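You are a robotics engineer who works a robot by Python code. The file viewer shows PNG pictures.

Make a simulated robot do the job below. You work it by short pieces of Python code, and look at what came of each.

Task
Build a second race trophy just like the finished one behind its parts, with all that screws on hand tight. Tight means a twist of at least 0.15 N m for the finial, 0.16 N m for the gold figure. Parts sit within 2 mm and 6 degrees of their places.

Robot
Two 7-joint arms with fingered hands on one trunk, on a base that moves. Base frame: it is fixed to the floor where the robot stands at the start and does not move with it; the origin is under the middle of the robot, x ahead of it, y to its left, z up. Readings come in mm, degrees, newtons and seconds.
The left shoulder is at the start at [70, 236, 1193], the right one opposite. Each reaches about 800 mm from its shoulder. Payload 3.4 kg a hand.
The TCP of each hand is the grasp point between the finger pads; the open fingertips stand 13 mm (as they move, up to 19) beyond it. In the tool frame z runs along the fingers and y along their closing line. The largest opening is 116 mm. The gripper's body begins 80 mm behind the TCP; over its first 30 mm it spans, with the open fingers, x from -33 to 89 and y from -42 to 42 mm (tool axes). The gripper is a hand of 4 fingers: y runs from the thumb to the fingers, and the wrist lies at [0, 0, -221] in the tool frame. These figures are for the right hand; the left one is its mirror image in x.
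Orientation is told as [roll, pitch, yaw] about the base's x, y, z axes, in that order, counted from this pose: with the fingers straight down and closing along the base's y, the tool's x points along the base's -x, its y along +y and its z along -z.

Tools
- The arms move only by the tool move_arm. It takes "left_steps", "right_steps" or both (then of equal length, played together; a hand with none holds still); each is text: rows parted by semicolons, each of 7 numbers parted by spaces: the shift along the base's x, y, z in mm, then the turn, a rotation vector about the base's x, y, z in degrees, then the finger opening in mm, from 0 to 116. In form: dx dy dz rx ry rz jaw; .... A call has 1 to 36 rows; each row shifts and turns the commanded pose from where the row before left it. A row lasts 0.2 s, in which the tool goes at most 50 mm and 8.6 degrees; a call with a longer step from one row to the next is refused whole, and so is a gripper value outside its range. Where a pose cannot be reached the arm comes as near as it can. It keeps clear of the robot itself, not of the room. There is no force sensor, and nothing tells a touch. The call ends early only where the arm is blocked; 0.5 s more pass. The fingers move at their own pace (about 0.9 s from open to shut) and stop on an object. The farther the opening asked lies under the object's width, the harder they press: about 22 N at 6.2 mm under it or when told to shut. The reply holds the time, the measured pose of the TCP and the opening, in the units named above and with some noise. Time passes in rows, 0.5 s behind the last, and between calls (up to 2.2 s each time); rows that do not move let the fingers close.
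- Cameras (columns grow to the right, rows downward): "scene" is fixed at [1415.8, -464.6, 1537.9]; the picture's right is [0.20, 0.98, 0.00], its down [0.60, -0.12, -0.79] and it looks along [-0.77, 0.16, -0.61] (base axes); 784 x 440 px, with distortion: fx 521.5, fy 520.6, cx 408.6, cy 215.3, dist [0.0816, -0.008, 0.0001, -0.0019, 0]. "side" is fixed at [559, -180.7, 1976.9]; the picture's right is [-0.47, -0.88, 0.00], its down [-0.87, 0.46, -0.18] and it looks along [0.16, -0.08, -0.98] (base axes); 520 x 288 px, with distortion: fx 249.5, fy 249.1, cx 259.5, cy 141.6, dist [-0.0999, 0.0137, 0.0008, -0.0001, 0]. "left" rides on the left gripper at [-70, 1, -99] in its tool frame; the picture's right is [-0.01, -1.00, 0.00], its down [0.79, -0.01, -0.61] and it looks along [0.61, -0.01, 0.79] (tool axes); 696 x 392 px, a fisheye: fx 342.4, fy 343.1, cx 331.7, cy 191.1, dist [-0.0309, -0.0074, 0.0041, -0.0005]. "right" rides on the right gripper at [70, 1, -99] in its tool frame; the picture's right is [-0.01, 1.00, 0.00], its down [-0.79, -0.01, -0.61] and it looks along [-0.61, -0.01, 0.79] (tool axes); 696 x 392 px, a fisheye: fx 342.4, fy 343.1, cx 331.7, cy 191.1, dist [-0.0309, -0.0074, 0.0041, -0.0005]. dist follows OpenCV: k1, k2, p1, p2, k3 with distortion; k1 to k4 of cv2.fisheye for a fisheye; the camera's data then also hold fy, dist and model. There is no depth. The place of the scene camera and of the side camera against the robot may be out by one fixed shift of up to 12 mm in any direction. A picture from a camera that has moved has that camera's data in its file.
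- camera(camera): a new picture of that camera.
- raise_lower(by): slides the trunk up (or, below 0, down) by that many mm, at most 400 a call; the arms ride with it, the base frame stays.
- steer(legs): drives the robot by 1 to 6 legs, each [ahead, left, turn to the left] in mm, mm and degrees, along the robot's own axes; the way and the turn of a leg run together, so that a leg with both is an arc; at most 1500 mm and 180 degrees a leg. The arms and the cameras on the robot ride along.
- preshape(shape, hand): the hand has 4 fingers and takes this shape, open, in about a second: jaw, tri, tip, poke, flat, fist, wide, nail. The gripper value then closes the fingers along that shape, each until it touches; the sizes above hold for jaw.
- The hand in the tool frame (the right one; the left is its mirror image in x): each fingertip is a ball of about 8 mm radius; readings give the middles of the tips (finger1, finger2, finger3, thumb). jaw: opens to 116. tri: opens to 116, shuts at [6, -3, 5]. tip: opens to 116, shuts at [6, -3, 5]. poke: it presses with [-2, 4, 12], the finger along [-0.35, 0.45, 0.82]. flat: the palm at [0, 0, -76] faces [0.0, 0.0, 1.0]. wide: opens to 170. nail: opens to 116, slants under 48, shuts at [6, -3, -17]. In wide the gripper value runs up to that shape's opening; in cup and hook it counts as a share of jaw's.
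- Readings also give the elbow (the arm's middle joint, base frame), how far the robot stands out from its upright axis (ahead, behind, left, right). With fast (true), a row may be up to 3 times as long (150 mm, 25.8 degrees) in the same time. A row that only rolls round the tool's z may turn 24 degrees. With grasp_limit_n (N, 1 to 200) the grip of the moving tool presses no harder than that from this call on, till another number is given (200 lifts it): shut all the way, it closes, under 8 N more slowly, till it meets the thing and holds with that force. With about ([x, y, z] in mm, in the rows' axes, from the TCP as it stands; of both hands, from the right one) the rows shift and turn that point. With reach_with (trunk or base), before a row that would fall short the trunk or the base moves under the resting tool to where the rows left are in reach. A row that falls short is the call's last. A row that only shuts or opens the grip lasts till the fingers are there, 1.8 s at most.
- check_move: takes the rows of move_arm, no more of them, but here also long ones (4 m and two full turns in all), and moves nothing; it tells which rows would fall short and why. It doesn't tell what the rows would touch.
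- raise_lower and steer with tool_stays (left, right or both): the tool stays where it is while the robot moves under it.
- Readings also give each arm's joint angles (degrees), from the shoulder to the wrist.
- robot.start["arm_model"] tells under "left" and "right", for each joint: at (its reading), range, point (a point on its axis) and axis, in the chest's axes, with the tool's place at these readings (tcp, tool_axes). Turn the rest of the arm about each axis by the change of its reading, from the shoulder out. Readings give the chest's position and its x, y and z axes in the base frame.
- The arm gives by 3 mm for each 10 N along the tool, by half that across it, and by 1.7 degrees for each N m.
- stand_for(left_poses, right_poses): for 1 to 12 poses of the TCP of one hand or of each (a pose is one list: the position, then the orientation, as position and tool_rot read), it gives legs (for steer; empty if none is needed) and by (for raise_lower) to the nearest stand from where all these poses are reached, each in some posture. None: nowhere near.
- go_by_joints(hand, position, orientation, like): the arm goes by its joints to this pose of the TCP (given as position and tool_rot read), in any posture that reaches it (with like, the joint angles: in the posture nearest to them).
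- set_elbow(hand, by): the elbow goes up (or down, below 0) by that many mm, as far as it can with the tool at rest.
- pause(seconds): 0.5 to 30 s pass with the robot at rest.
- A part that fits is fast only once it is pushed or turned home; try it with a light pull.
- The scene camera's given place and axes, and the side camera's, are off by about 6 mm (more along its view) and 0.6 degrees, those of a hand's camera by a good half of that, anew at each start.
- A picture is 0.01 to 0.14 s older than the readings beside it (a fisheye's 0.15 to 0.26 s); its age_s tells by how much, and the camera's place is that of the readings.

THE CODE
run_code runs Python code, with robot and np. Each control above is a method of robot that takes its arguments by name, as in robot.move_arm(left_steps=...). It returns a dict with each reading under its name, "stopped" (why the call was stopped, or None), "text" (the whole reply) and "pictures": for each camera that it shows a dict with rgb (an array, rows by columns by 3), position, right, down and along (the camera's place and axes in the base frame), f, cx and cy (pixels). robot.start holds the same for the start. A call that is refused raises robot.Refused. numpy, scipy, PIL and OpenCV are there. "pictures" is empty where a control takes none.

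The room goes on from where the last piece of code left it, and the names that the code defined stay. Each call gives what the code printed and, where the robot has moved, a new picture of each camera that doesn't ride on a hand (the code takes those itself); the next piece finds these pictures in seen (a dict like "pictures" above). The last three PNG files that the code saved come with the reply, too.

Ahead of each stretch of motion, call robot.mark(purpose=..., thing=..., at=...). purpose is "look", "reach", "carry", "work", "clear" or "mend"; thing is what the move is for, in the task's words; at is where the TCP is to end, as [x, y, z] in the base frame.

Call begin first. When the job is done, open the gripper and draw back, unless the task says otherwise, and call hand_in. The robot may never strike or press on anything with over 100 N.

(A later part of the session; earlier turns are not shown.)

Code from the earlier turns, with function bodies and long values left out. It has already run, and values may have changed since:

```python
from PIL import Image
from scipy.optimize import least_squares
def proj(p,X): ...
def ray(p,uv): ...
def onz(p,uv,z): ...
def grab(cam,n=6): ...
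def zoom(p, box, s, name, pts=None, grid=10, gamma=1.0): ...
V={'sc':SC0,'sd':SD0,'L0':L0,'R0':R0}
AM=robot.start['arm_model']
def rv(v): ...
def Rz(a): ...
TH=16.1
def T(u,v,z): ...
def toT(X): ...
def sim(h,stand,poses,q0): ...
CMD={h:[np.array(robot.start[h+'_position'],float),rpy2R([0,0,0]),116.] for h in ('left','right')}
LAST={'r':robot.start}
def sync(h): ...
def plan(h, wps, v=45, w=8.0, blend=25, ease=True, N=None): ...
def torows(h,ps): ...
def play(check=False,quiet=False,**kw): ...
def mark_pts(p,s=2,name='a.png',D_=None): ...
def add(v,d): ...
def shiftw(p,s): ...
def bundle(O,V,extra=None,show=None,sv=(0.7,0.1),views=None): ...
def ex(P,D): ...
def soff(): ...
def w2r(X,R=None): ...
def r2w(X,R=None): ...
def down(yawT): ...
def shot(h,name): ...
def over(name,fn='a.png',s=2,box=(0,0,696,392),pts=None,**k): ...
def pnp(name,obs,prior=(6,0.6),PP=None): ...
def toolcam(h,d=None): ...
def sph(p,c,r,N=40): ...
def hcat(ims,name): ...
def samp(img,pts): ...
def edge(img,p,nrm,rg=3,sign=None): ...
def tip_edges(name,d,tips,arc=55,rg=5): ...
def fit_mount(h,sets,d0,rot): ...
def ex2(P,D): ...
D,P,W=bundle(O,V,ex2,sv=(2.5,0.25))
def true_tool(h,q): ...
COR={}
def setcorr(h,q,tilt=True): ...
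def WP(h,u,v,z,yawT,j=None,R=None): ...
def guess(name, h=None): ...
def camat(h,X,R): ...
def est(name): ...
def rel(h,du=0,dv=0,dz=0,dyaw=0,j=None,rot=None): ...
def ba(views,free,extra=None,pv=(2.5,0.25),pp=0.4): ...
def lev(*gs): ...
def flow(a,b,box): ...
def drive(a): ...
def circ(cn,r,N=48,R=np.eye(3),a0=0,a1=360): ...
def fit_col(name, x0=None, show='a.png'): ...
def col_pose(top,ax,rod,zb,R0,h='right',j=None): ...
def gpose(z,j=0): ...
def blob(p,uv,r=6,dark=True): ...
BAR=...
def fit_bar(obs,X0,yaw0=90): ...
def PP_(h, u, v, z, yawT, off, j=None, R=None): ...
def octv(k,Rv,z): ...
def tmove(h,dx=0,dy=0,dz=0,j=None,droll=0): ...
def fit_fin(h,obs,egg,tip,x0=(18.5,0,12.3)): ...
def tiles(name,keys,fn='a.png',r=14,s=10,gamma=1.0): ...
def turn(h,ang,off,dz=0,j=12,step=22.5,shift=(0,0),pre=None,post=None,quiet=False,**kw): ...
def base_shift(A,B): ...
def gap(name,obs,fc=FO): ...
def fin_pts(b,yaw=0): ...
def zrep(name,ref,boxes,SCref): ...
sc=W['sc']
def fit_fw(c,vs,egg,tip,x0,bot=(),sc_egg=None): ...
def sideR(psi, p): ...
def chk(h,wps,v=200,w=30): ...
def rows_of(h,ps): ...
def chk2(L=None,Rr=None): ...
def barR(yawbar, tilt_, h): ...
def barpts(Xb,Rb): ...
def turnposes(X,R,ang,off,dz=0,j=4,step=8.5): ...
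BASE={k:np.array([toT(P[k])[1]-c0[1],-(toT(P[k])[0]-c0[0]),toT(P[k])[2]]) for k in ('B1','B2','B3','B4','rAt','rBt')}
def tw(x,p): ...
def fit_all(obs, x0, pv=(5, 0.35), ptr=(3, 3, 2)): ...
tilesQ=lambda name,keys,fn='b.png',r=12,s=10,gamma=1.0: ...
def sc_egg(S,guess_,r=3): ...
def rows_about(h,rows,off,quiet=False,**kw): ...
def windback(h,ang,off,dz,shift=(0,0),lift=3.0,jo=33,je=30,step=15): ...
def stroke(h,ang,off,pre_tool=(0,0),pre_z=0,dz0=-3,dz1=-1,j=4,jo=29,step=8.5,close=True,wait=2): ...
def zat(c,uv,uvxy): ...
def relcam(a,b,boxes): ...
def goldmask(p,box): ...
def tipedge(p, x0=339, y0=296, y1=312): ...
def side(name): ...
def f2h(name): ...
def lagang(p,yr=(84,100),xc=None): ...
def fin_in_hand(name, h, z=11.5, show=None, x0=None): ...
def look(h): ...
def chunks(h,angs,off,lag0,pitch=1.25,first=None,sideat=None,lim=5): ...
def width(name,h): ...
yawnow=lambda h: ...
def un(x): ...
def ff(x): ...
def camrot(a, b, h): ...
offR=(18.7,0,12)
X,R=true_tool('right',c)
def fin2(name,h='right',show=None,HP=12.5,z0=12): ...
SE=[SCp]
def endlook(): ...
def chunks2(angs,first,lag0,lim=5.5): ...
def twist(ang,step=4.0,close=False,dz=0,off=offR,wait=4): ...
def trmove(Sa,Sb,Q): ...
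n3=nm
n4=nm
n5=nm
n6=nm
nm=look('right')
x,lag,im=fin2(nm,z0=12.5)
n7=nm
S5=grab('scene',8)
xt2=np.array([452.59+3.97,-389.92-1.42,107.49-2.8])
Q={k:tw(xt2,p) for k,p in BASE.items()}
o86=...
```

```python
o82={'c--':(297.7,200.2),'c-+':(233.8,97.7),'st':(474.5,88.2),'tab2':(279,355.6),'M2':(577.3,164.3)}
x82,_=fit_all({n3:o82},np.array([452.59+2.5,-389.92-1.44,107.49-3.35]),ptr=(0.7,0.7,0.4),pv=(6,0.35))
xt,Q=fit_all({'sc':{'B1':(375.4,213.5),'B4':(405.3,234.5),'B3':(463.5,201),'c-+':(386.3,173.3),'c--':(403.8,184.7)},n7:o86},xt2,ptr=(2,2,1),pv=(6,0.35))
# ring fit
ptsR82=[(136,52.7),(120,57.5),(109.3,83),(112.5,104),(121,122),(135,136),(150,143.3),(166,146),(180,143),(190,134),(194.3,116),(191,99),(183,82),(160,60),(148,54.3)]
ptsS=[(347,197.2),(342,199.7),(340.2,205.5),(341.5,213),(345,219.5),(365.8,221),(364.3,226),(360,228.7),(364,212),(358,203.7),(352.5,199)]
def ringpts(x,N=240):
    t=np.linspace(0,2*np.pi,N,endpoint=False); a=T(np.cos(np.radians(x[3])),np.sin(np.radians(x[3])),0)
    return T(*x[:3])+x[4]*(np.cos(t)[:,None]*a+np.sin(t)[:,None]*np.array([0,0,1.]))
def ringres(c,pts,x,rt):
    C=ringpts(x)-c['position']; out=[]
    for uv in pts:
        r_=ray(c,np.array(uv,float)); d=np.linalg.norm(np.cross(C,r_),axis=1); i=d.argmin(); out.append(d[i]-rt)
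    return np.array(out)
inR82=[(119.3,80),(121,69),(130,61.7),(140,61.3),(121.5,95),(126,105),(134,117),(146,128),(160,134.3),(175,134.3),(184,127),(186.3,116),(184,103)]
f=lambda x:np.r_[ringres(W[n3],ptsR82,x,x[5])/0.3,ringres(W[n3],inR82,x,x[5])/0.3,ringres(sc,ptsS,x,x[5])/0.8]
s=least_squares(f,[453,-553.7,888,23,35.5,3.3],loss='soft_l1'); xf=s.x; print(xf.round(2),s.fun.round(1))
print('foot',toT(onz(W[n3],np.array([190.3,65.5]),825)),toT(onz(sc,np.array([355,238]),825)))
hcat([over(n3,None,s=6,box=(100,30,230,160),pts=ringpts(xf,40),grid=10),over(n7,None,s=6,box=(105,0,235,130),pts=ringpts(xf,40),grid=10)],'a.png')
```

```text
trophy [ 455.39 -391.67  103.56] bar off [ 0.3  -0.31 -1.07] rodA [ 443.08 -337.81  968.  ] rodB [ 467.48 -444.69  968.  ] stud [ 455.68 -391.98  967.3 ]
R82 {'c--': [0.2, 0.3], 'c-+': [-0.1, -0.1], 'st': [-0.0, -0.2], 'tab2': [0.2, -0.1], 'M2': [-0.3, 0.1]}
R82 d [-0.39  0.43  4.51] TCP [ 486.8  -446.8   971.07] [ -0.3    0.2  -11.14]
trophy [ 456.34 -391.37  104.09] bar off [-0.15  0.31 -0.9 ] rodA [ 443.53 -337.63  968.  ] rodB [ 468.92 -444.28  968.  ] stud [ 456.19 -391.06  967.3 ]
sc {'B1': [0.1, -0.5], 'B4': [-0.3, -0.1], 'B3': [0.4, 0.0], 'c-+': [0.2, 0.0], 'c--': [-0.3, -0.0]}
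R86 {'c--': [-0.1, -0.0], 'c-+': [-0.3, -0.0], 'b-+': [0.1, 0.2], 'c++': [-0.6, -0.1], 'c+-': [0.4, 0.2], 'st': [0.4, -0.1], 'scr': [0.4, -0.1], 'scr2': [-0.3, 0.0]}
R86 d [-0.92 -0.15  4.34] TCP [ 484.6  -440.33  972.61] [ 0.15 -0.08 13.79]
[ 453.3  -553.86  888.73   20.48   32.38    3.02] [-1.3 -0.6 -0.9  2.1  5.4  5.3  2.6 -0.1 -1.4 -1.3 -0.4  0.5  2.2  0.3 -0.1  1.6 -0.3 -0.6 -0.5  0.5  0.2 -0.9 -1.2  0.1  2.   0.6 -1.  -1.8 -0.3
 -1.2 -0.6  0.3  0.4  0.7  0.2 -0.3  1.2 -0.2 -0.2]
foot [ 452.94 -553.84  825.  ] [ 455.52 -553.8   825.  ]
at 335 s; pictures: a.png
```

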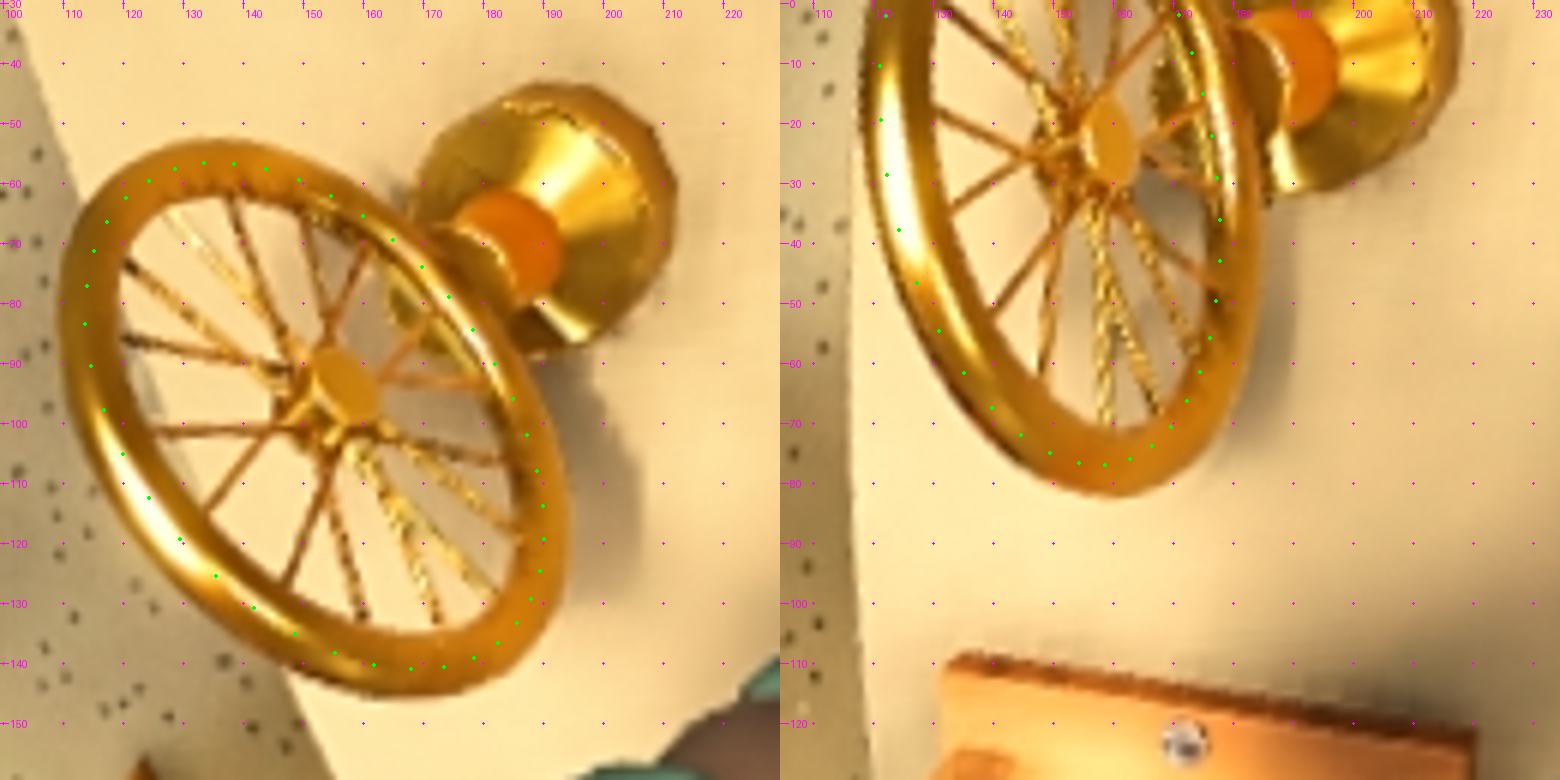

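```python
setcorr('right',W[n7])
FH=xf[:2].copy(); FY=20.5
X0,R0=true_tool('right',W[n7]); t0=toT(X0)
Rp=plan('right',[WP('right',t0[0],t0[1],1017,13.8,34),WP('right',FH[0]+4,FH[1]+14,1012,FY,28),WP('right',FH[0],FH[1],985,FY,26),WP('right',FH[0],FH[1],948,FY,26)],v=28,blend=12)
for p in Rp: print(toT(p[0]-COR['right'][0]).round(0),end=' ')
robot.mark(purpose='reach',thing='gold figure',at=[float(a) for a in Rp[-1][0]])
r=play(right=Rp)
nm=look('right'); nA=nm
over(nm,'a.png',s=2,pts=list(ringpts(xf,24))+list(Q.values())+[P[k] for k in ('scr','scr2','tab1','tab2')])
```

```text
true TCP [ 484.6  -440.33  972.61] rot(T) [ 0.15 -0.08 13.79] cmd-true [-1.2  -2.96 -2.38] [-0.5   0.35 -0.62]
[ 485. -440.  986.] [ 484. -442. 1011.] [ 479. -462. 1016.] [ 471. -488. 1015.] [ 464. -514. 1013.] [ 458. -538. 1009.] [ 454. -551.  988.] [ 453. -554.  961.] [ 453. -554.  948.] t 337.6 stopped None
right T [ 451.41 -556.4   947.9 ] rot [-0.1, 0.1, 36.5] open 25.9 q [59.9, 82.1, -64.2, 133.6, 84.1, -89.9, -60.1] | meas-cmd [-0.7   0.41  2.28] [ 0.44 -0.18  0.52]
at 338 s; pictures: scene, side, a.png
```

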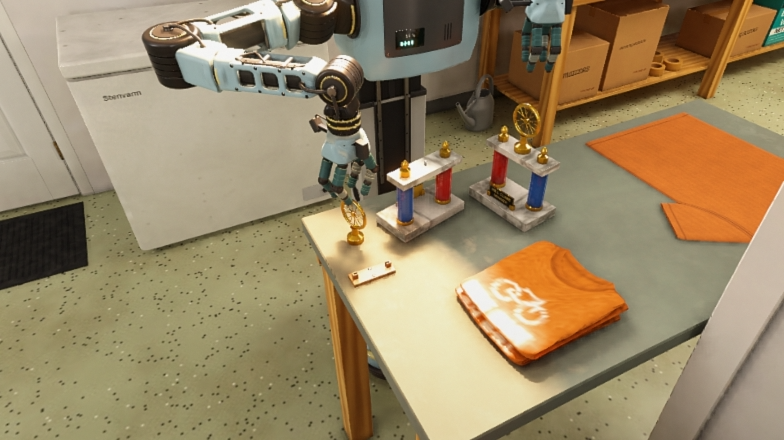

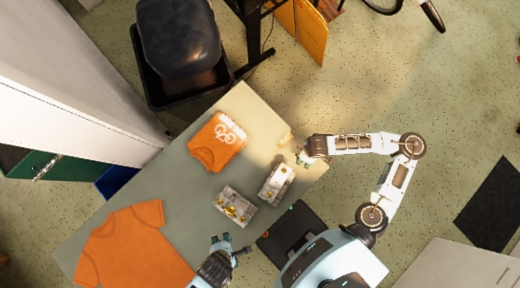

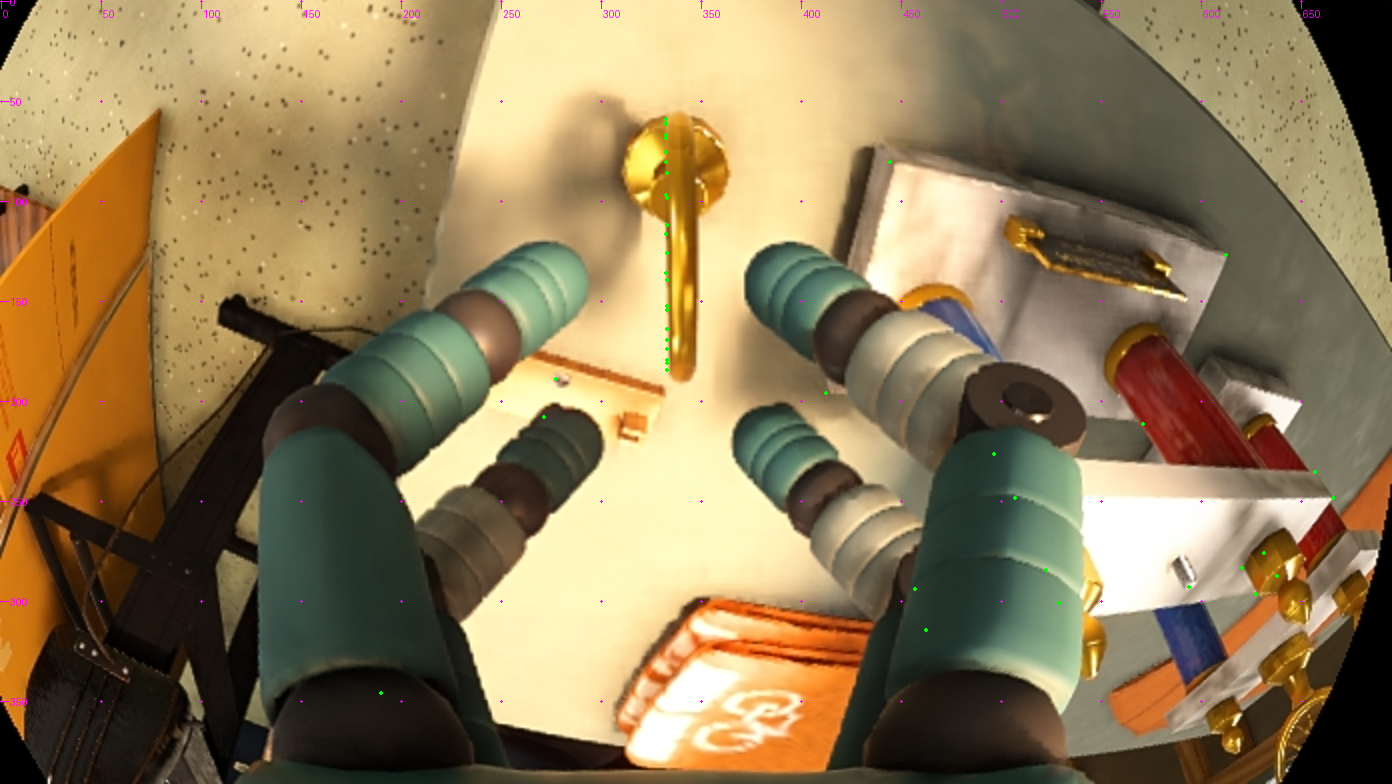

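```python
zoom(V[nA],(300,48,376,198),7,'a.png')
tilesQ(nA,['B1','B2','B4','c++','b++','st','scr'],'b.png')
SA=grab('scene',8); zoom(SA,(310,160,390,255),10,'c.png')
```

```text
at 338 s; pictures: a.png, b.png, c.png
```

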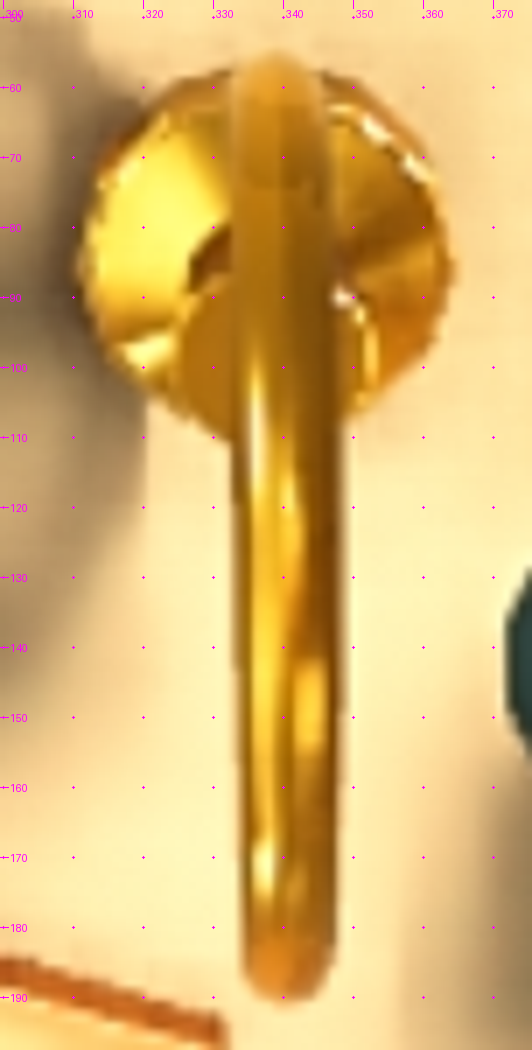

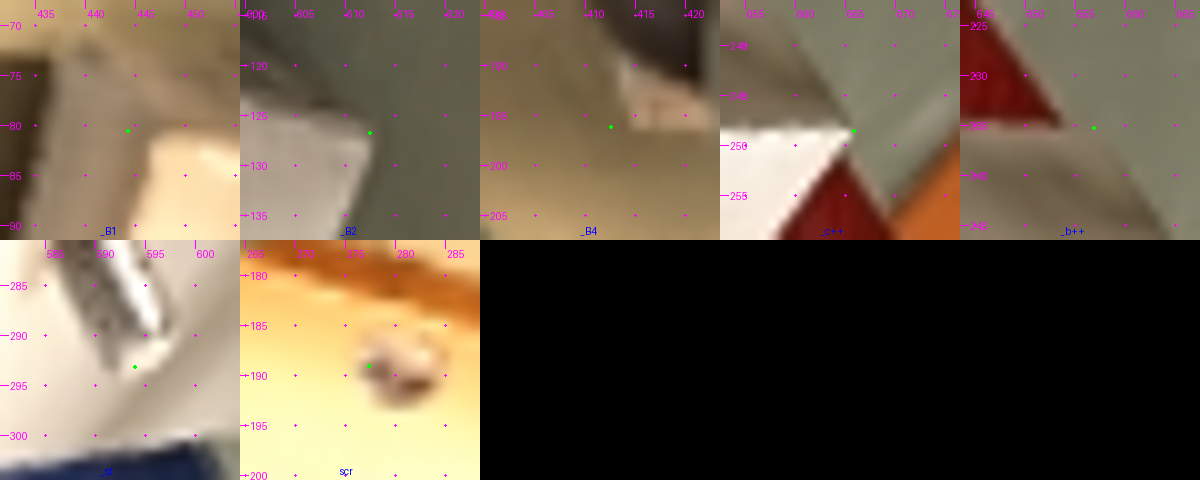

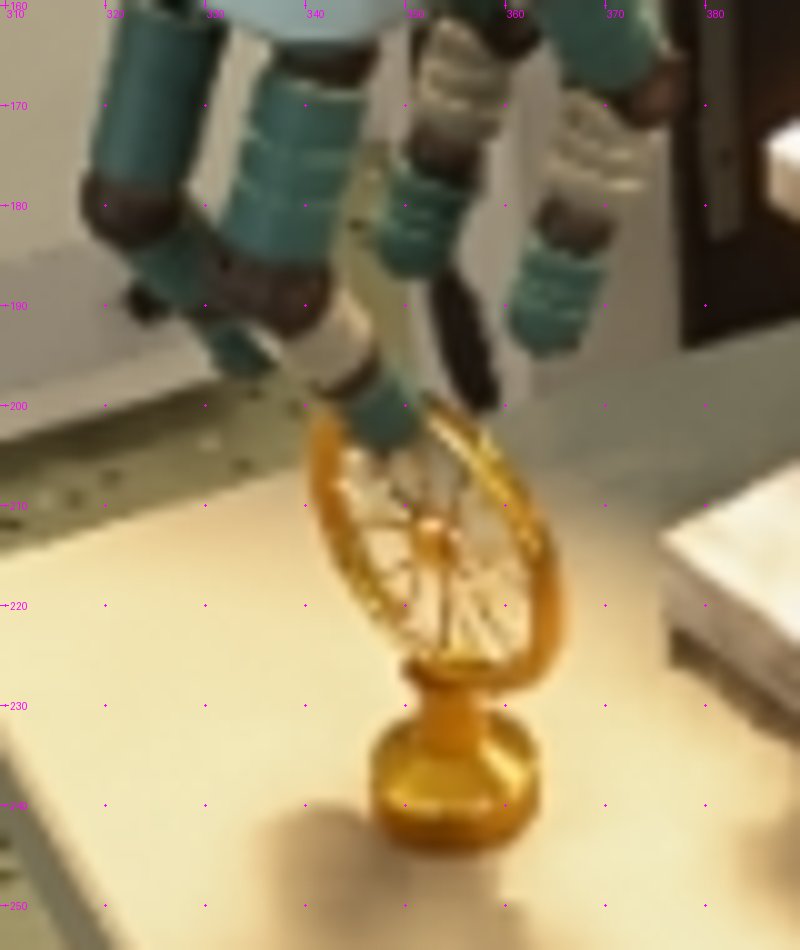

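```python
oA={'B1':(446.7,81),'B2':(612.8,127),'B4':(414.5,196.3),'c++':(666,248.3),'st':(595,291.7),'scr':(280.5,189.2)}
_,Q_=fit_all({nA:oA},xt,ptr=(0.5,0.5,0.3),pv=(5,0.3))
ptsA=[(339,55.3),(340,190.8),(332.6,70),(346.2,70),(332.6,90),(347.8,100),(332.8,120),(348.5,120),(333.2,140),(348.3,140),(333.7,160),(347.9,160),(334,180),(347,180)]
f=lambda x:np.r_[ringres(W[nA],ptsA,np.r_[x[:4],32.4],3.0)/0.2,(x[2]-888.7)/1.0]
s=least_squares(f,xf[:4]+[-1,2,0,0],loss='soft_l1'); print(s.x.round(2),s.fun.round(1))
X,R=true_tool('right',W[nA]); print('hub in tool',R.T@(T(*s.x[:3])-X))
for z in (825,829): print('foot',toT(onz(W[nA],np.array([337.3,84.]),z)))
f=lambda x:np.r_[ringres(W[nA],ptsA,x,x[5])/0.2,ringres(W[n3],ptsR82,x,x[5])/0.5,ringres(W[n3],inR82,x,x[5])/0.5,ringres(sc,ptsS,x,x[5])/0.8]
s2=least_squares(f,np.r_[s.x,32.4,3],loss='soft_l1'); print(s2.x.round(2),s2.fun.round(1))
```

```text
Traceback (most recent call last):
  File "code211", line 2, in <module>
    _,Q_=fit_all({nA:oA},xt,ptr=(0.5,0.5,0.3),pv=(5,0.3))
         ~~~~~~~^^^^^^^^^^^^^^^^^^^^^^^^^^^^^^^^^^^^^^^^^
  File "code116", line 17, in fit_all
    s=least_squares(f,np.r_[x0,np.zeros(3+6*len(vs))],loss='soft_l1',f_scale=2); C,Q=un(s.x)
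  File "code116", line 13, in f
    C,Q=un(x); r=[x[6:]/np.tile(np.repeat(pv,3),len(vs)),x[3:6]/[0.7,0.7,0.5],(x[:3]-x0)/np.array(ptr)]
                  ~~~~~^~~~~~~~~~~~~~~~~~~~~~~~~~~~~~~~~
ValueError: operands could not be broadcast together with shapes (15,) (6,)
at 338 s; pictures: none, as the robot has not moved
```

```python
TRO=xt[:3].copy(); BO=xt[3:6].copy()
_,Q_=fit_all({nA:oA},TRO,ptr=(0.5,0.5,0.3),pv=(5,0.3))
ptsA=[(339,55.3),(340,190.8),(332.6,70),(346.2,70),(332.6,90),(347.8,100),(332.8,120),(348.5,120),(333.2,140),(348.3,140),(333.7,160),(347.9,160),(334,180),(347,180)]
f=lambda x:np.r_[ringres(W[nA],ptsA,np.r_[x[:4],32.4],3.0)/0.2,(x[2]-888.7)/1.0]
s=least_squares(f,xf[:4]+[-1,2,0,0],loss='soft_l1'); print(s.x.round(2),s.fun.round(1))
X,R=true_tool('right',W[nA]); print('hub in tool',R.T@(T(*s.x[:3])-X))
for z in (825,829): print('foot',toT(onz(W[nA],np.array([337.3,84.]),z)))
f=lambda x:np.r_[ringres(W[nA],ptsA,x,x[5])/0.2,ringres(W[n3],ptsR82,x,x[5])/0.5,ringres(W[n3],inR82,x,x[5])/0.5,ringres(sc,ptsS,x,x[5])/0.8]
s2=least_squares(f,np.r_[s.x,32.4,3],loss='soft_l1'); print(s2.x.round(2),s2.fun.round(1))
```

```text
trophy [ 456.39 -391.56  104.02] bar off [-0.05  0.25 -0.75] rodA [ 443.65 -337.81  968.  ] rodB [ 468.91 -444.48  968.  ] stud [ 456.35 -391.32  967.3 ]
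R87 {'B1': [-0.0, 0.1], 'B2': [0.1, 0.2], 'B4': [0.2, -0.3], 'c++': [0.0, -0.5], 'st': [-0.1, 0.3], 'scr': [-0.2, -0.0]}
R87 d [ 0.31 -2.3   1.21] TCP [ 453.49 -556.2   949.11] [ 0.01  0.08 20.49]
[ 453.46 -552.51  888.22   20.97] [-0.7 -1.1  0.6  0.5  1.   1.3  1.4  2.1  1.2  1.5  0.6  0.8  0.7  0.3 -0.5]
hub in tool [-1.35  3.45 60.89]
foot [ 454.2  -552.65  825.  ]
foot [ 452.9  -553.19  829.  ]
[ 452.86 -552.84  889.98   20.83   32.03    3.1 ] [-0.4 -2.4  0.  -0.1  0.4  0.8  0.5  1.5  0.2  1.  -0.4  0.6 -0.5  0.1 -0.9 -0.5 -0.5  1.4  3.5  3.6  2.   0.5 -0.5 -0.8 -0.7 -0.2  0.8 -0.1 -0.3
  0.6 -0.5 -0.6 -0.5 -0.2 -0.5 -1.2 -1.5 -0.9  0.3  0.1 -0.5 -1.  -1.9 -1.3  0.3  1.8  2.2 -0.   0.8  1.8 -0.3 -2.1 -2.1]
at 338 s; pictures: none, as the robot has not moved
```

```python
setcorr('right',W[nA])
FH=np.array([453.3,-552.7]); FY=20.9
Rp=plan('right',[WP('right',FH[0],FH[1],936,FY,22),WP('right',FH[0],FH[1],917.5,FY,18)],v=12,blend=4)
robot.mark(purpose='reach',thing='gold figure',at=[float(a) for a in Rp[-1][0]])
Rp+=[(Rp[-1][0],Rp[-1][1],18),(Rp[-1][0],Rp[-1][1],0),(Rp[-1][0],Rp[-1][1],0)]
r=play(right=Rp,grasp_limit_n=12); print(r['right_fingertips'])
nm=look('right'); nB=nm; SB=grab('scene',8)
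hcat([zoom(V[nm],(250,40,420,260),4,None),zoom(SB,(310,165,390,255),10,None)],'a.png')
```

```text
true TCP [ 453.49 -556.2   949.11] rot(T) [ 0.01  0.08 20.49] cmd-true [-1.38 -0.62 -3.49] [-0.49  0.28 -0.61]
t 340.0 stopped None
right T [ 450.77 -551.02  914.7 ] rot [-0.2, 0.1, 36.9] open 1.8 q [56.3, 80.7, -66.9, 132.8, 79.0, -86.1, -59.7] | meas-cmd [-1.14  2.3   0.69] [ 0.32 -0.17  0.51]
[[18.9, 10.2, 3.9], [-18.5, 8.4, 3.8], [-19.1, -9.2, 3.7], [18.9, -6.7, 4.3]]
at 340 s; pictures: scene, side, a.png
```

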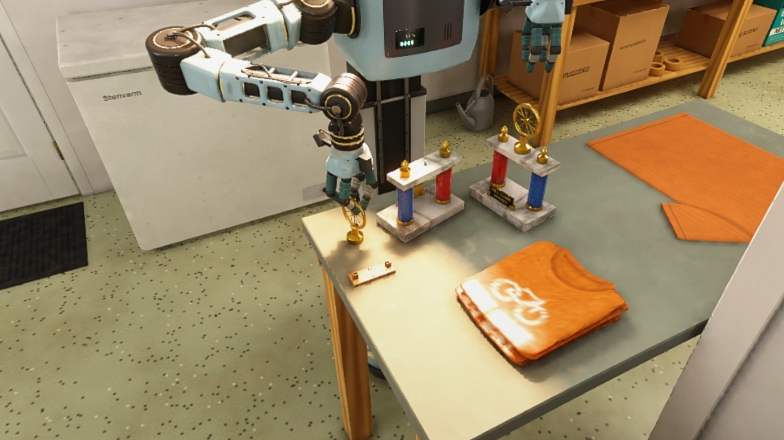

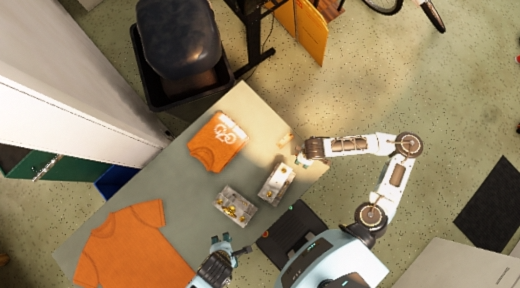

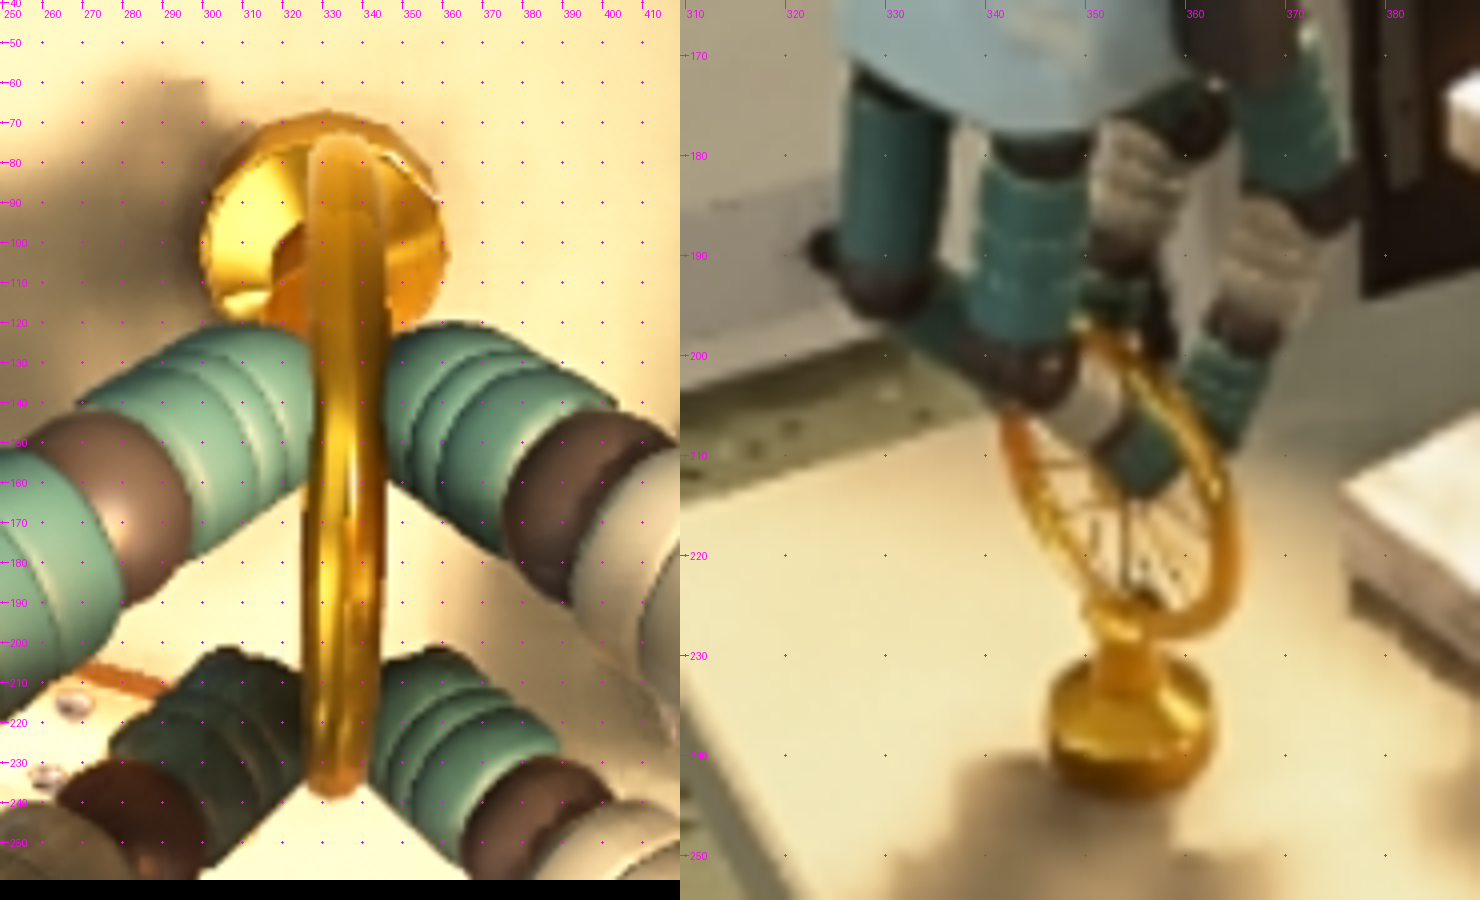

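```python
hcat([zoom(V[nB],(292,60,372,130),10,None),zoom(V[nB],(305,170,365,245),9,None)],'a.png')
hcat([zoom(SA,(335,200,372,250),18,None,grid=5),zoom(SB,(335,200,372,250),18,None,grid=5)],'b.png')
print('foot',flow(SA,SB,(345,233,366,247)),'wheel',flow(SA,SB,(358,217,368,231)))
hcat([zoom(V[nA],(302,50,372,120),10,None),zoom(V[n3],(160,36,220,96),12,None)],'c.png')
```

```text
foot [-0.41 -0.6 ] wheel [-0.11 -0.44]
at 340 s; pictures: a.png, b.png, c.png
```

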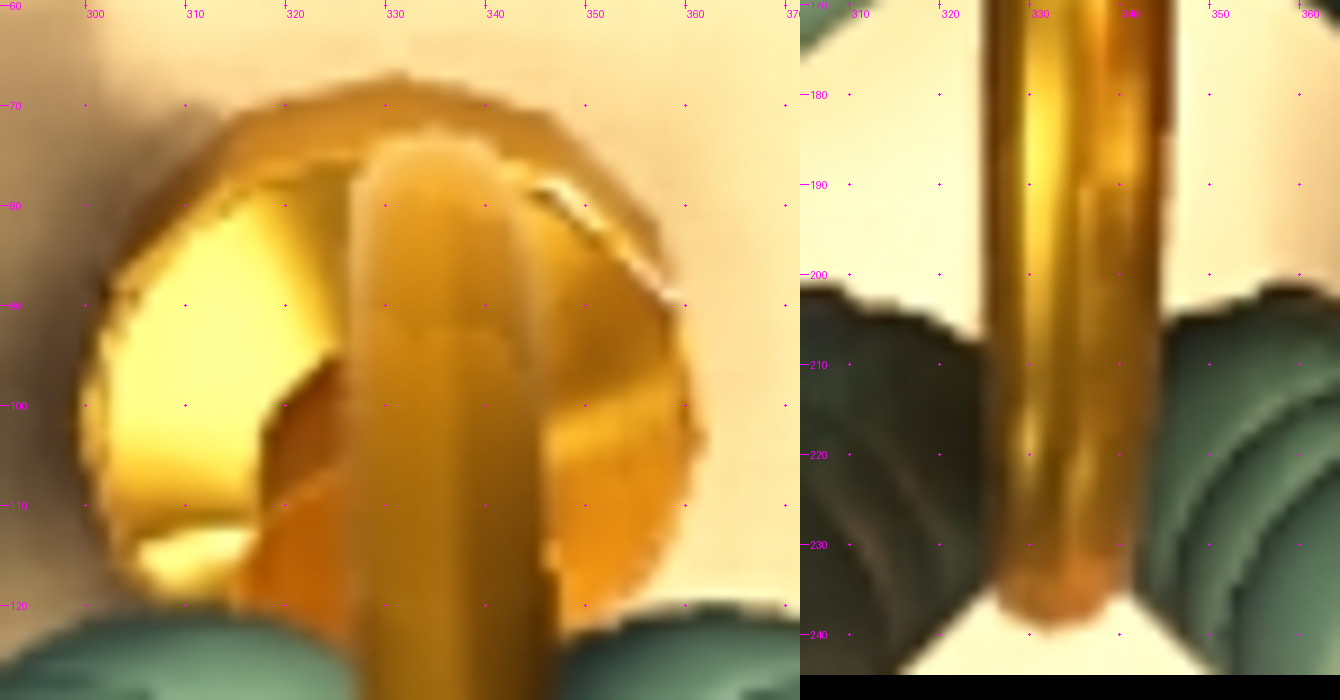

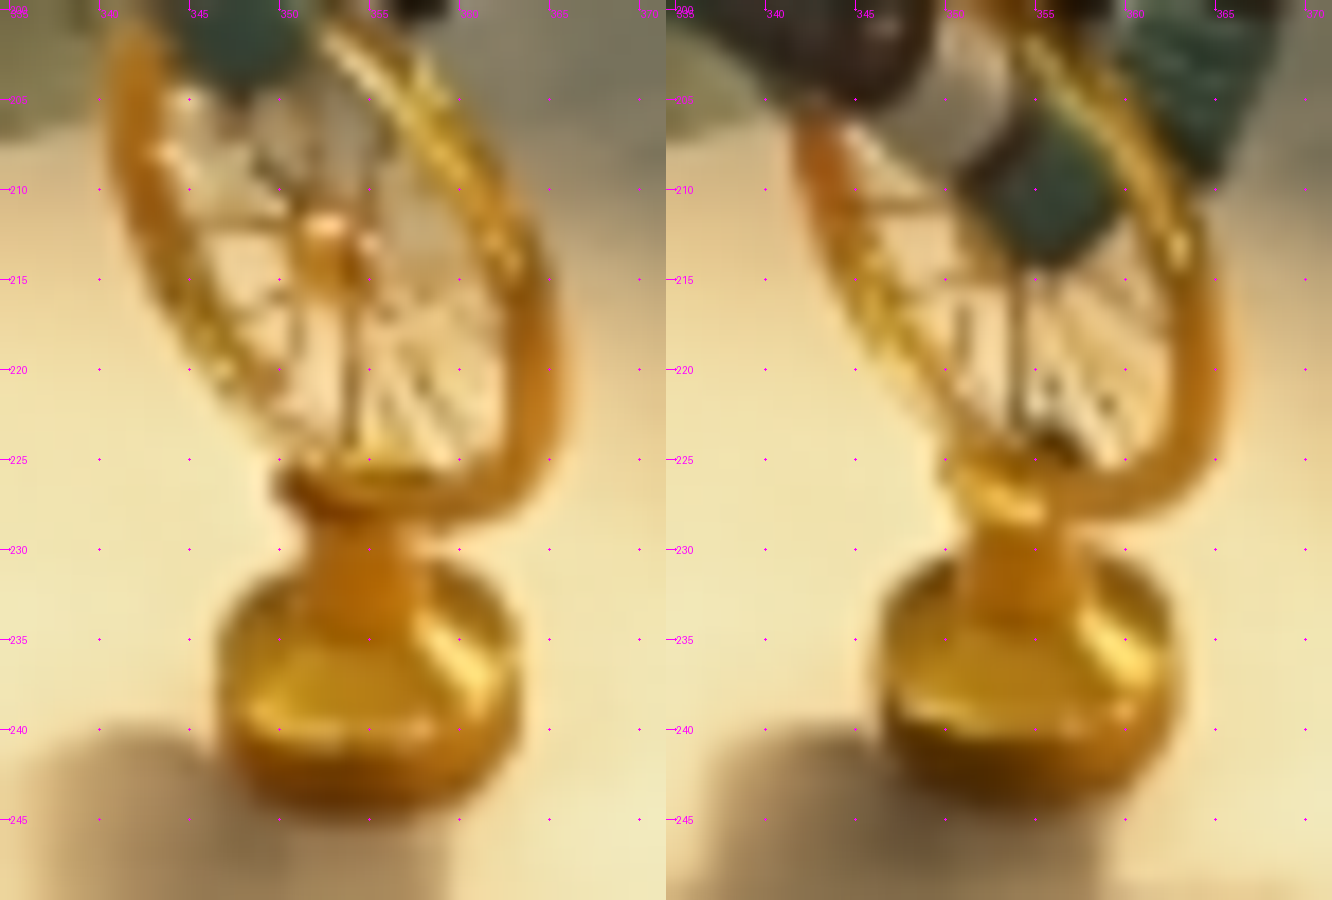

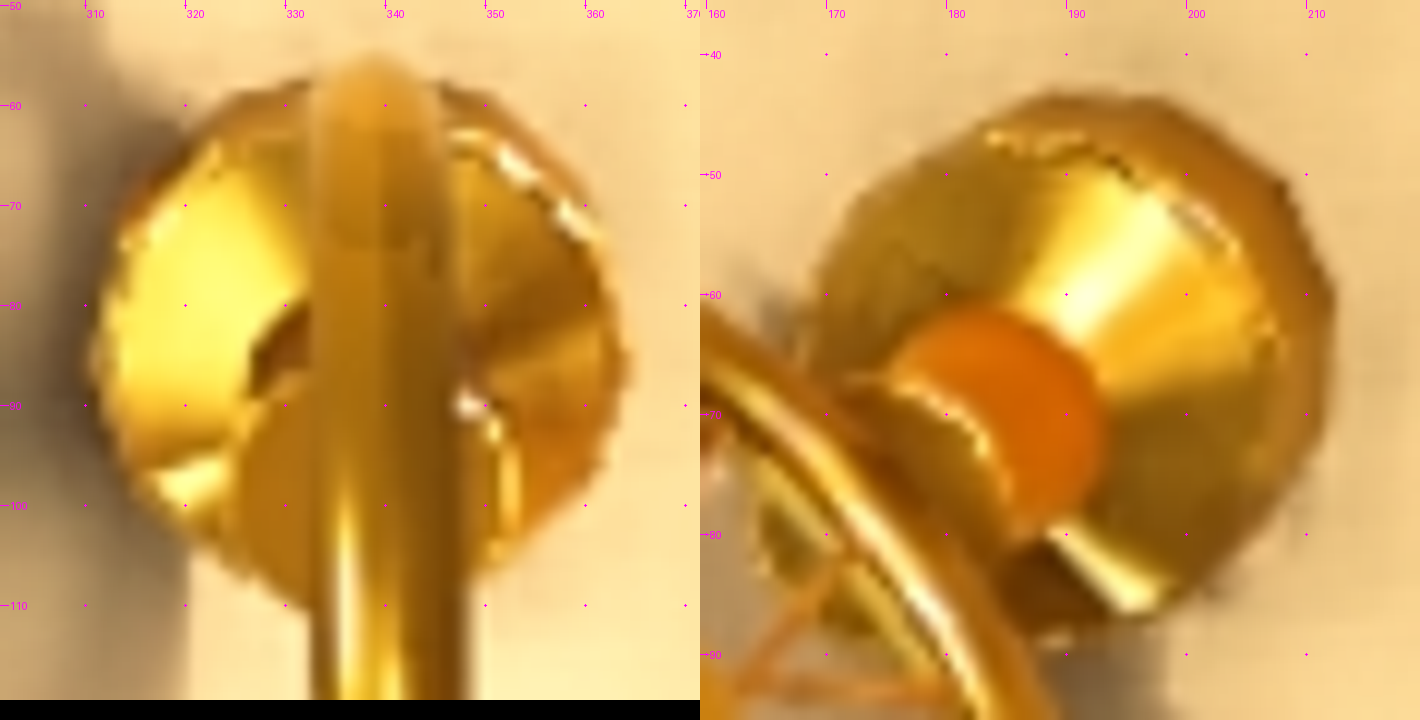

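```python
def fv(k,z,Rf): a=np.radians(k); return np.array([Rf*np.cos(a),Rf*np.sin(a),z])
# figure frame: origin at the foot's underside, z up, x toward the hand camera side
def figpose(x): return T(x[0],x[1],x[2]), rv(T(x[3],x[4],0))@Rz(TH+x[5]+180)
def fring(o,Rm,Hh,Rr,N=360):
    t=np.linspace(0,2*np.pi,N,endpoint=False); return o+(np.stack([Rr*np.cos(t),0*t,Hh+Rr*np.sin(t)],1))@Rm.T
def rres(c,pts,C,rt):
    C=C-c['position']; return np.array([np.linalg.norm(np.cross(C,ray(c,np.array(uv,float))),axis=1).min()-rt for uv in pts])
o,Rm=figpose([453.3,-552.7,819.1,0,0,21])
for k in range(-120,121,30): print(k,proj(W[nA],o+Rm@fv(k,0,18))[0].round(1),proj(W[nA],o+Rm@fv(k,10,18))[0].round(1))
for k in range(-180,180,30): print(k,proj(W[n3],o+Rm@fv(k,0,18))[0].round(1),proj(W[n3],o+Rm@fv(k,10,18))[0].round(1))
```

```text
-120 [359.6  91.9] [360.6  96.9]
-90 [363.3  80.1] [364.5  84.8]
-60 [360.1  68. ] [361.1  72.3]
-30 [350.6  59. ] [351.3  62.9]
0 [337.3  55.8] [337.5  59.5]
30 [324.2  59.3] [323.8  63.2]
60 [314.8  68.5] [314.1  72.7]
90 [311.8  80.6] [311.   85.3]
120 [315.7  92.3] [315.1  97.4]
-180 [207.8  79.8] [203.7  84. ]
-150 [213.9  71.2] [209.9  75.1]
-120 [214.9  60.2] [210.8  63.8]
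-90 [210.3  49.9] [206.   53.2]
-60 [201.3  43.3] [196.7  46.3]
-30 [190.6  42.3] [185.7  45.3]
0 [181.1  47. ] [176.   50.2]
30 [175.5  56. ] [170.3  59.5]
60 [175.   66.7] [170.   70.5]
90 [179.6  76.3] [174.8  80.4]
120 [188.1  82.6] [183.5  86.9]
150 [198.4  83.9] [194.   88.2]
at 340 s; pictures: none, as the robot has not moved
```

```python
ST=np.array([456.3,-391.2]); Y0=46
wps=[WP('right',FH[0],FH[1],960,FY),WP('right',454,-532,1092,32),WP('right',455,-470,1110,40),WP('right',456,-408,1104,Y0),WP('right',ST[0],ST[1],1090,Y0),WP('right',ST[0],ST[1],1073,Y0)]
Rp=plan('right',wps,v=36,blend=20)
for p in Rp: print(toT(p[0]-COR['right'][0]).round(0),end=' ')
ext=[WP('right',ST[0],ST[1],1058,Y0,0)]+[WP('right',ST[0],ST[1],1058,Y0-a,0) for a in (70,140,210)]
chk2(Rr=Rp+ext)
print(AM['right']['range'])
q0=LAST['r']['right_joint angles']; cp=toT(np.array(LAST['r']['chest position'])); print(cp)
for dz in (0,100):
    sim('right',(cp[0],cp[1],cp[2]+dz,TH),[('now',CMD['right'][0]+[0,0,dz],CMD['right'][1])]+[(str(i),p[0],p[1]) for i,p in enumerate(wps[2:3]+ext)],q0)
```

```text
[ 453. -553.  935.] [ 453. -551.  969.] [ 454. -546. 1002.] [ 454. -541. 1036.] [ 454. -535. 1070.] [ 454. -519. 1094.] [ 455. -488. 1105.] [ 455. -454. 1108.] [ 456. -421. 1105.] [ 456. -395. 1088.] [ 456. -391. 1073.] every row is in reach
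right fingertips at the last pose, as now bent (base frame): [[567.0, -247.0, 1053.0], [534.0, -266.0, 1053.0], [524.0, -251.0, 1053.0], [558.0, -232.0, 1052.0]]
[[-66.0, 170.0], [-23.0, 147.0], [-147.0, 147.0], [2.0, 144.0], [-164.0, 164.0], [-115.0, 115.0], [-172.0, 172.0]]
[ 108.45 -266.84 1194.3 ]
now        e=  0.0 [ 56.  81. -68. 132.  79. -86. -60.] elbow [ 240. -767. 1166.]
0          e=  0.1 [121.  62. -96. 127. 115. -99. -64.] elbow [ 308. -730. 1271.]
1          e=  0.0 [ 117.   46. -101.  126.  110.  -87.  -58.] elbow [ 364. -680. 1286.]
2          e=  0.0 [ 118.   46. -102.  126.  111.  -86.   12.] elbow [ 363. -680. 1289.]
3          e=  0.0 [ 118.   46. -102.  126.  111.  -86.   82.] elbow [ 363. -680. 1289.]
4          e=  0.1 [ 125.   45. -110.  126.  114.  -82.  150.] elbow [ 354. -675. 1311.]
now        e=  0.0 [ 56.  81. -68. 132.  79. -86. -60.] elbow [ 240. -767. 1266.]
0          e=  0.0 [ 92.  66. -85. 133.  95. -95. -61.] elbow [ 315. -738. 1303.]
1          e=  0.0 [ 95.  47. -99. 129.  90. -84. -54.] elbow [ 381. -684. 1308.]
2          e=  0.0 [  96.   47. -100.  129.   90.  -84.   16.] elbow [ 381. -683. 1312.]
3          e=  0.0 [  96.   47. -100.  129.   90.  -84.   86.] elbow [ 381. -683. 1313.]
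4          e=  0.1 [  96.   47. -100.  129.   90.  -83.  156.] elbow [ 381. -683. 1313.]
at 340 s; pictures: scene, side
```

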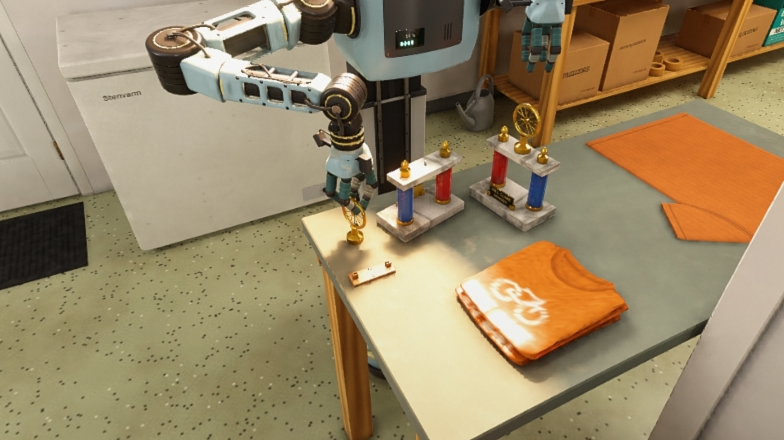

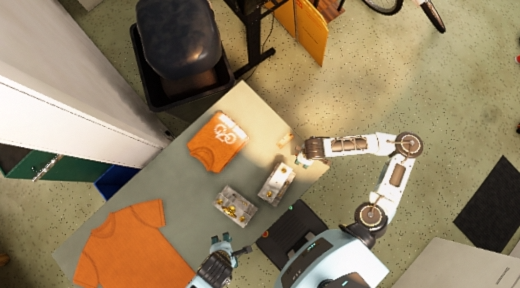

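```python
robot.mark(purpose='carry',thing='gold figure',at=[float(a) for a in Rp[-1][0]])
Rp=plan('right',wps,v=32,blend=20)
r=play(right=Rp); print(r['right_fingertips'])
nm=look('right'); nC=nm; SC_=grab('scene',10)
over(nC,'a.png',s=2,pts=list(Q.values())+[P[k] for k in ('scr','scr2','tab1','tab2','M1','M2','M4')])
hcat([zoom(V[nm],(280,50,390,250),5,None),zoom(SC_,(380,85,470,185),10,None,pts=proj(sc,[Q['st']]))],'b.png')
```

```text
t 342.9 stopped None
right T [ 453.58 -390.92 1072.6 ] rot [-0.1, 0.4, 61.9] open 1.1 q [98.9, 45.7, -78.9, 125.4, 105.5, -100.8, -54.3] | meas-cmd [-1.33  0.9   3.09] [ 0.14 -0.03  0.41]
[[18.9, 10.2, 3.9], [-18.5, 8.4, 3.8], [-19.1, -9.2, 3.7], [18.7, -7.8, 5.2]]
at 343 s; pictures: scene, side, a.png, b.png
```

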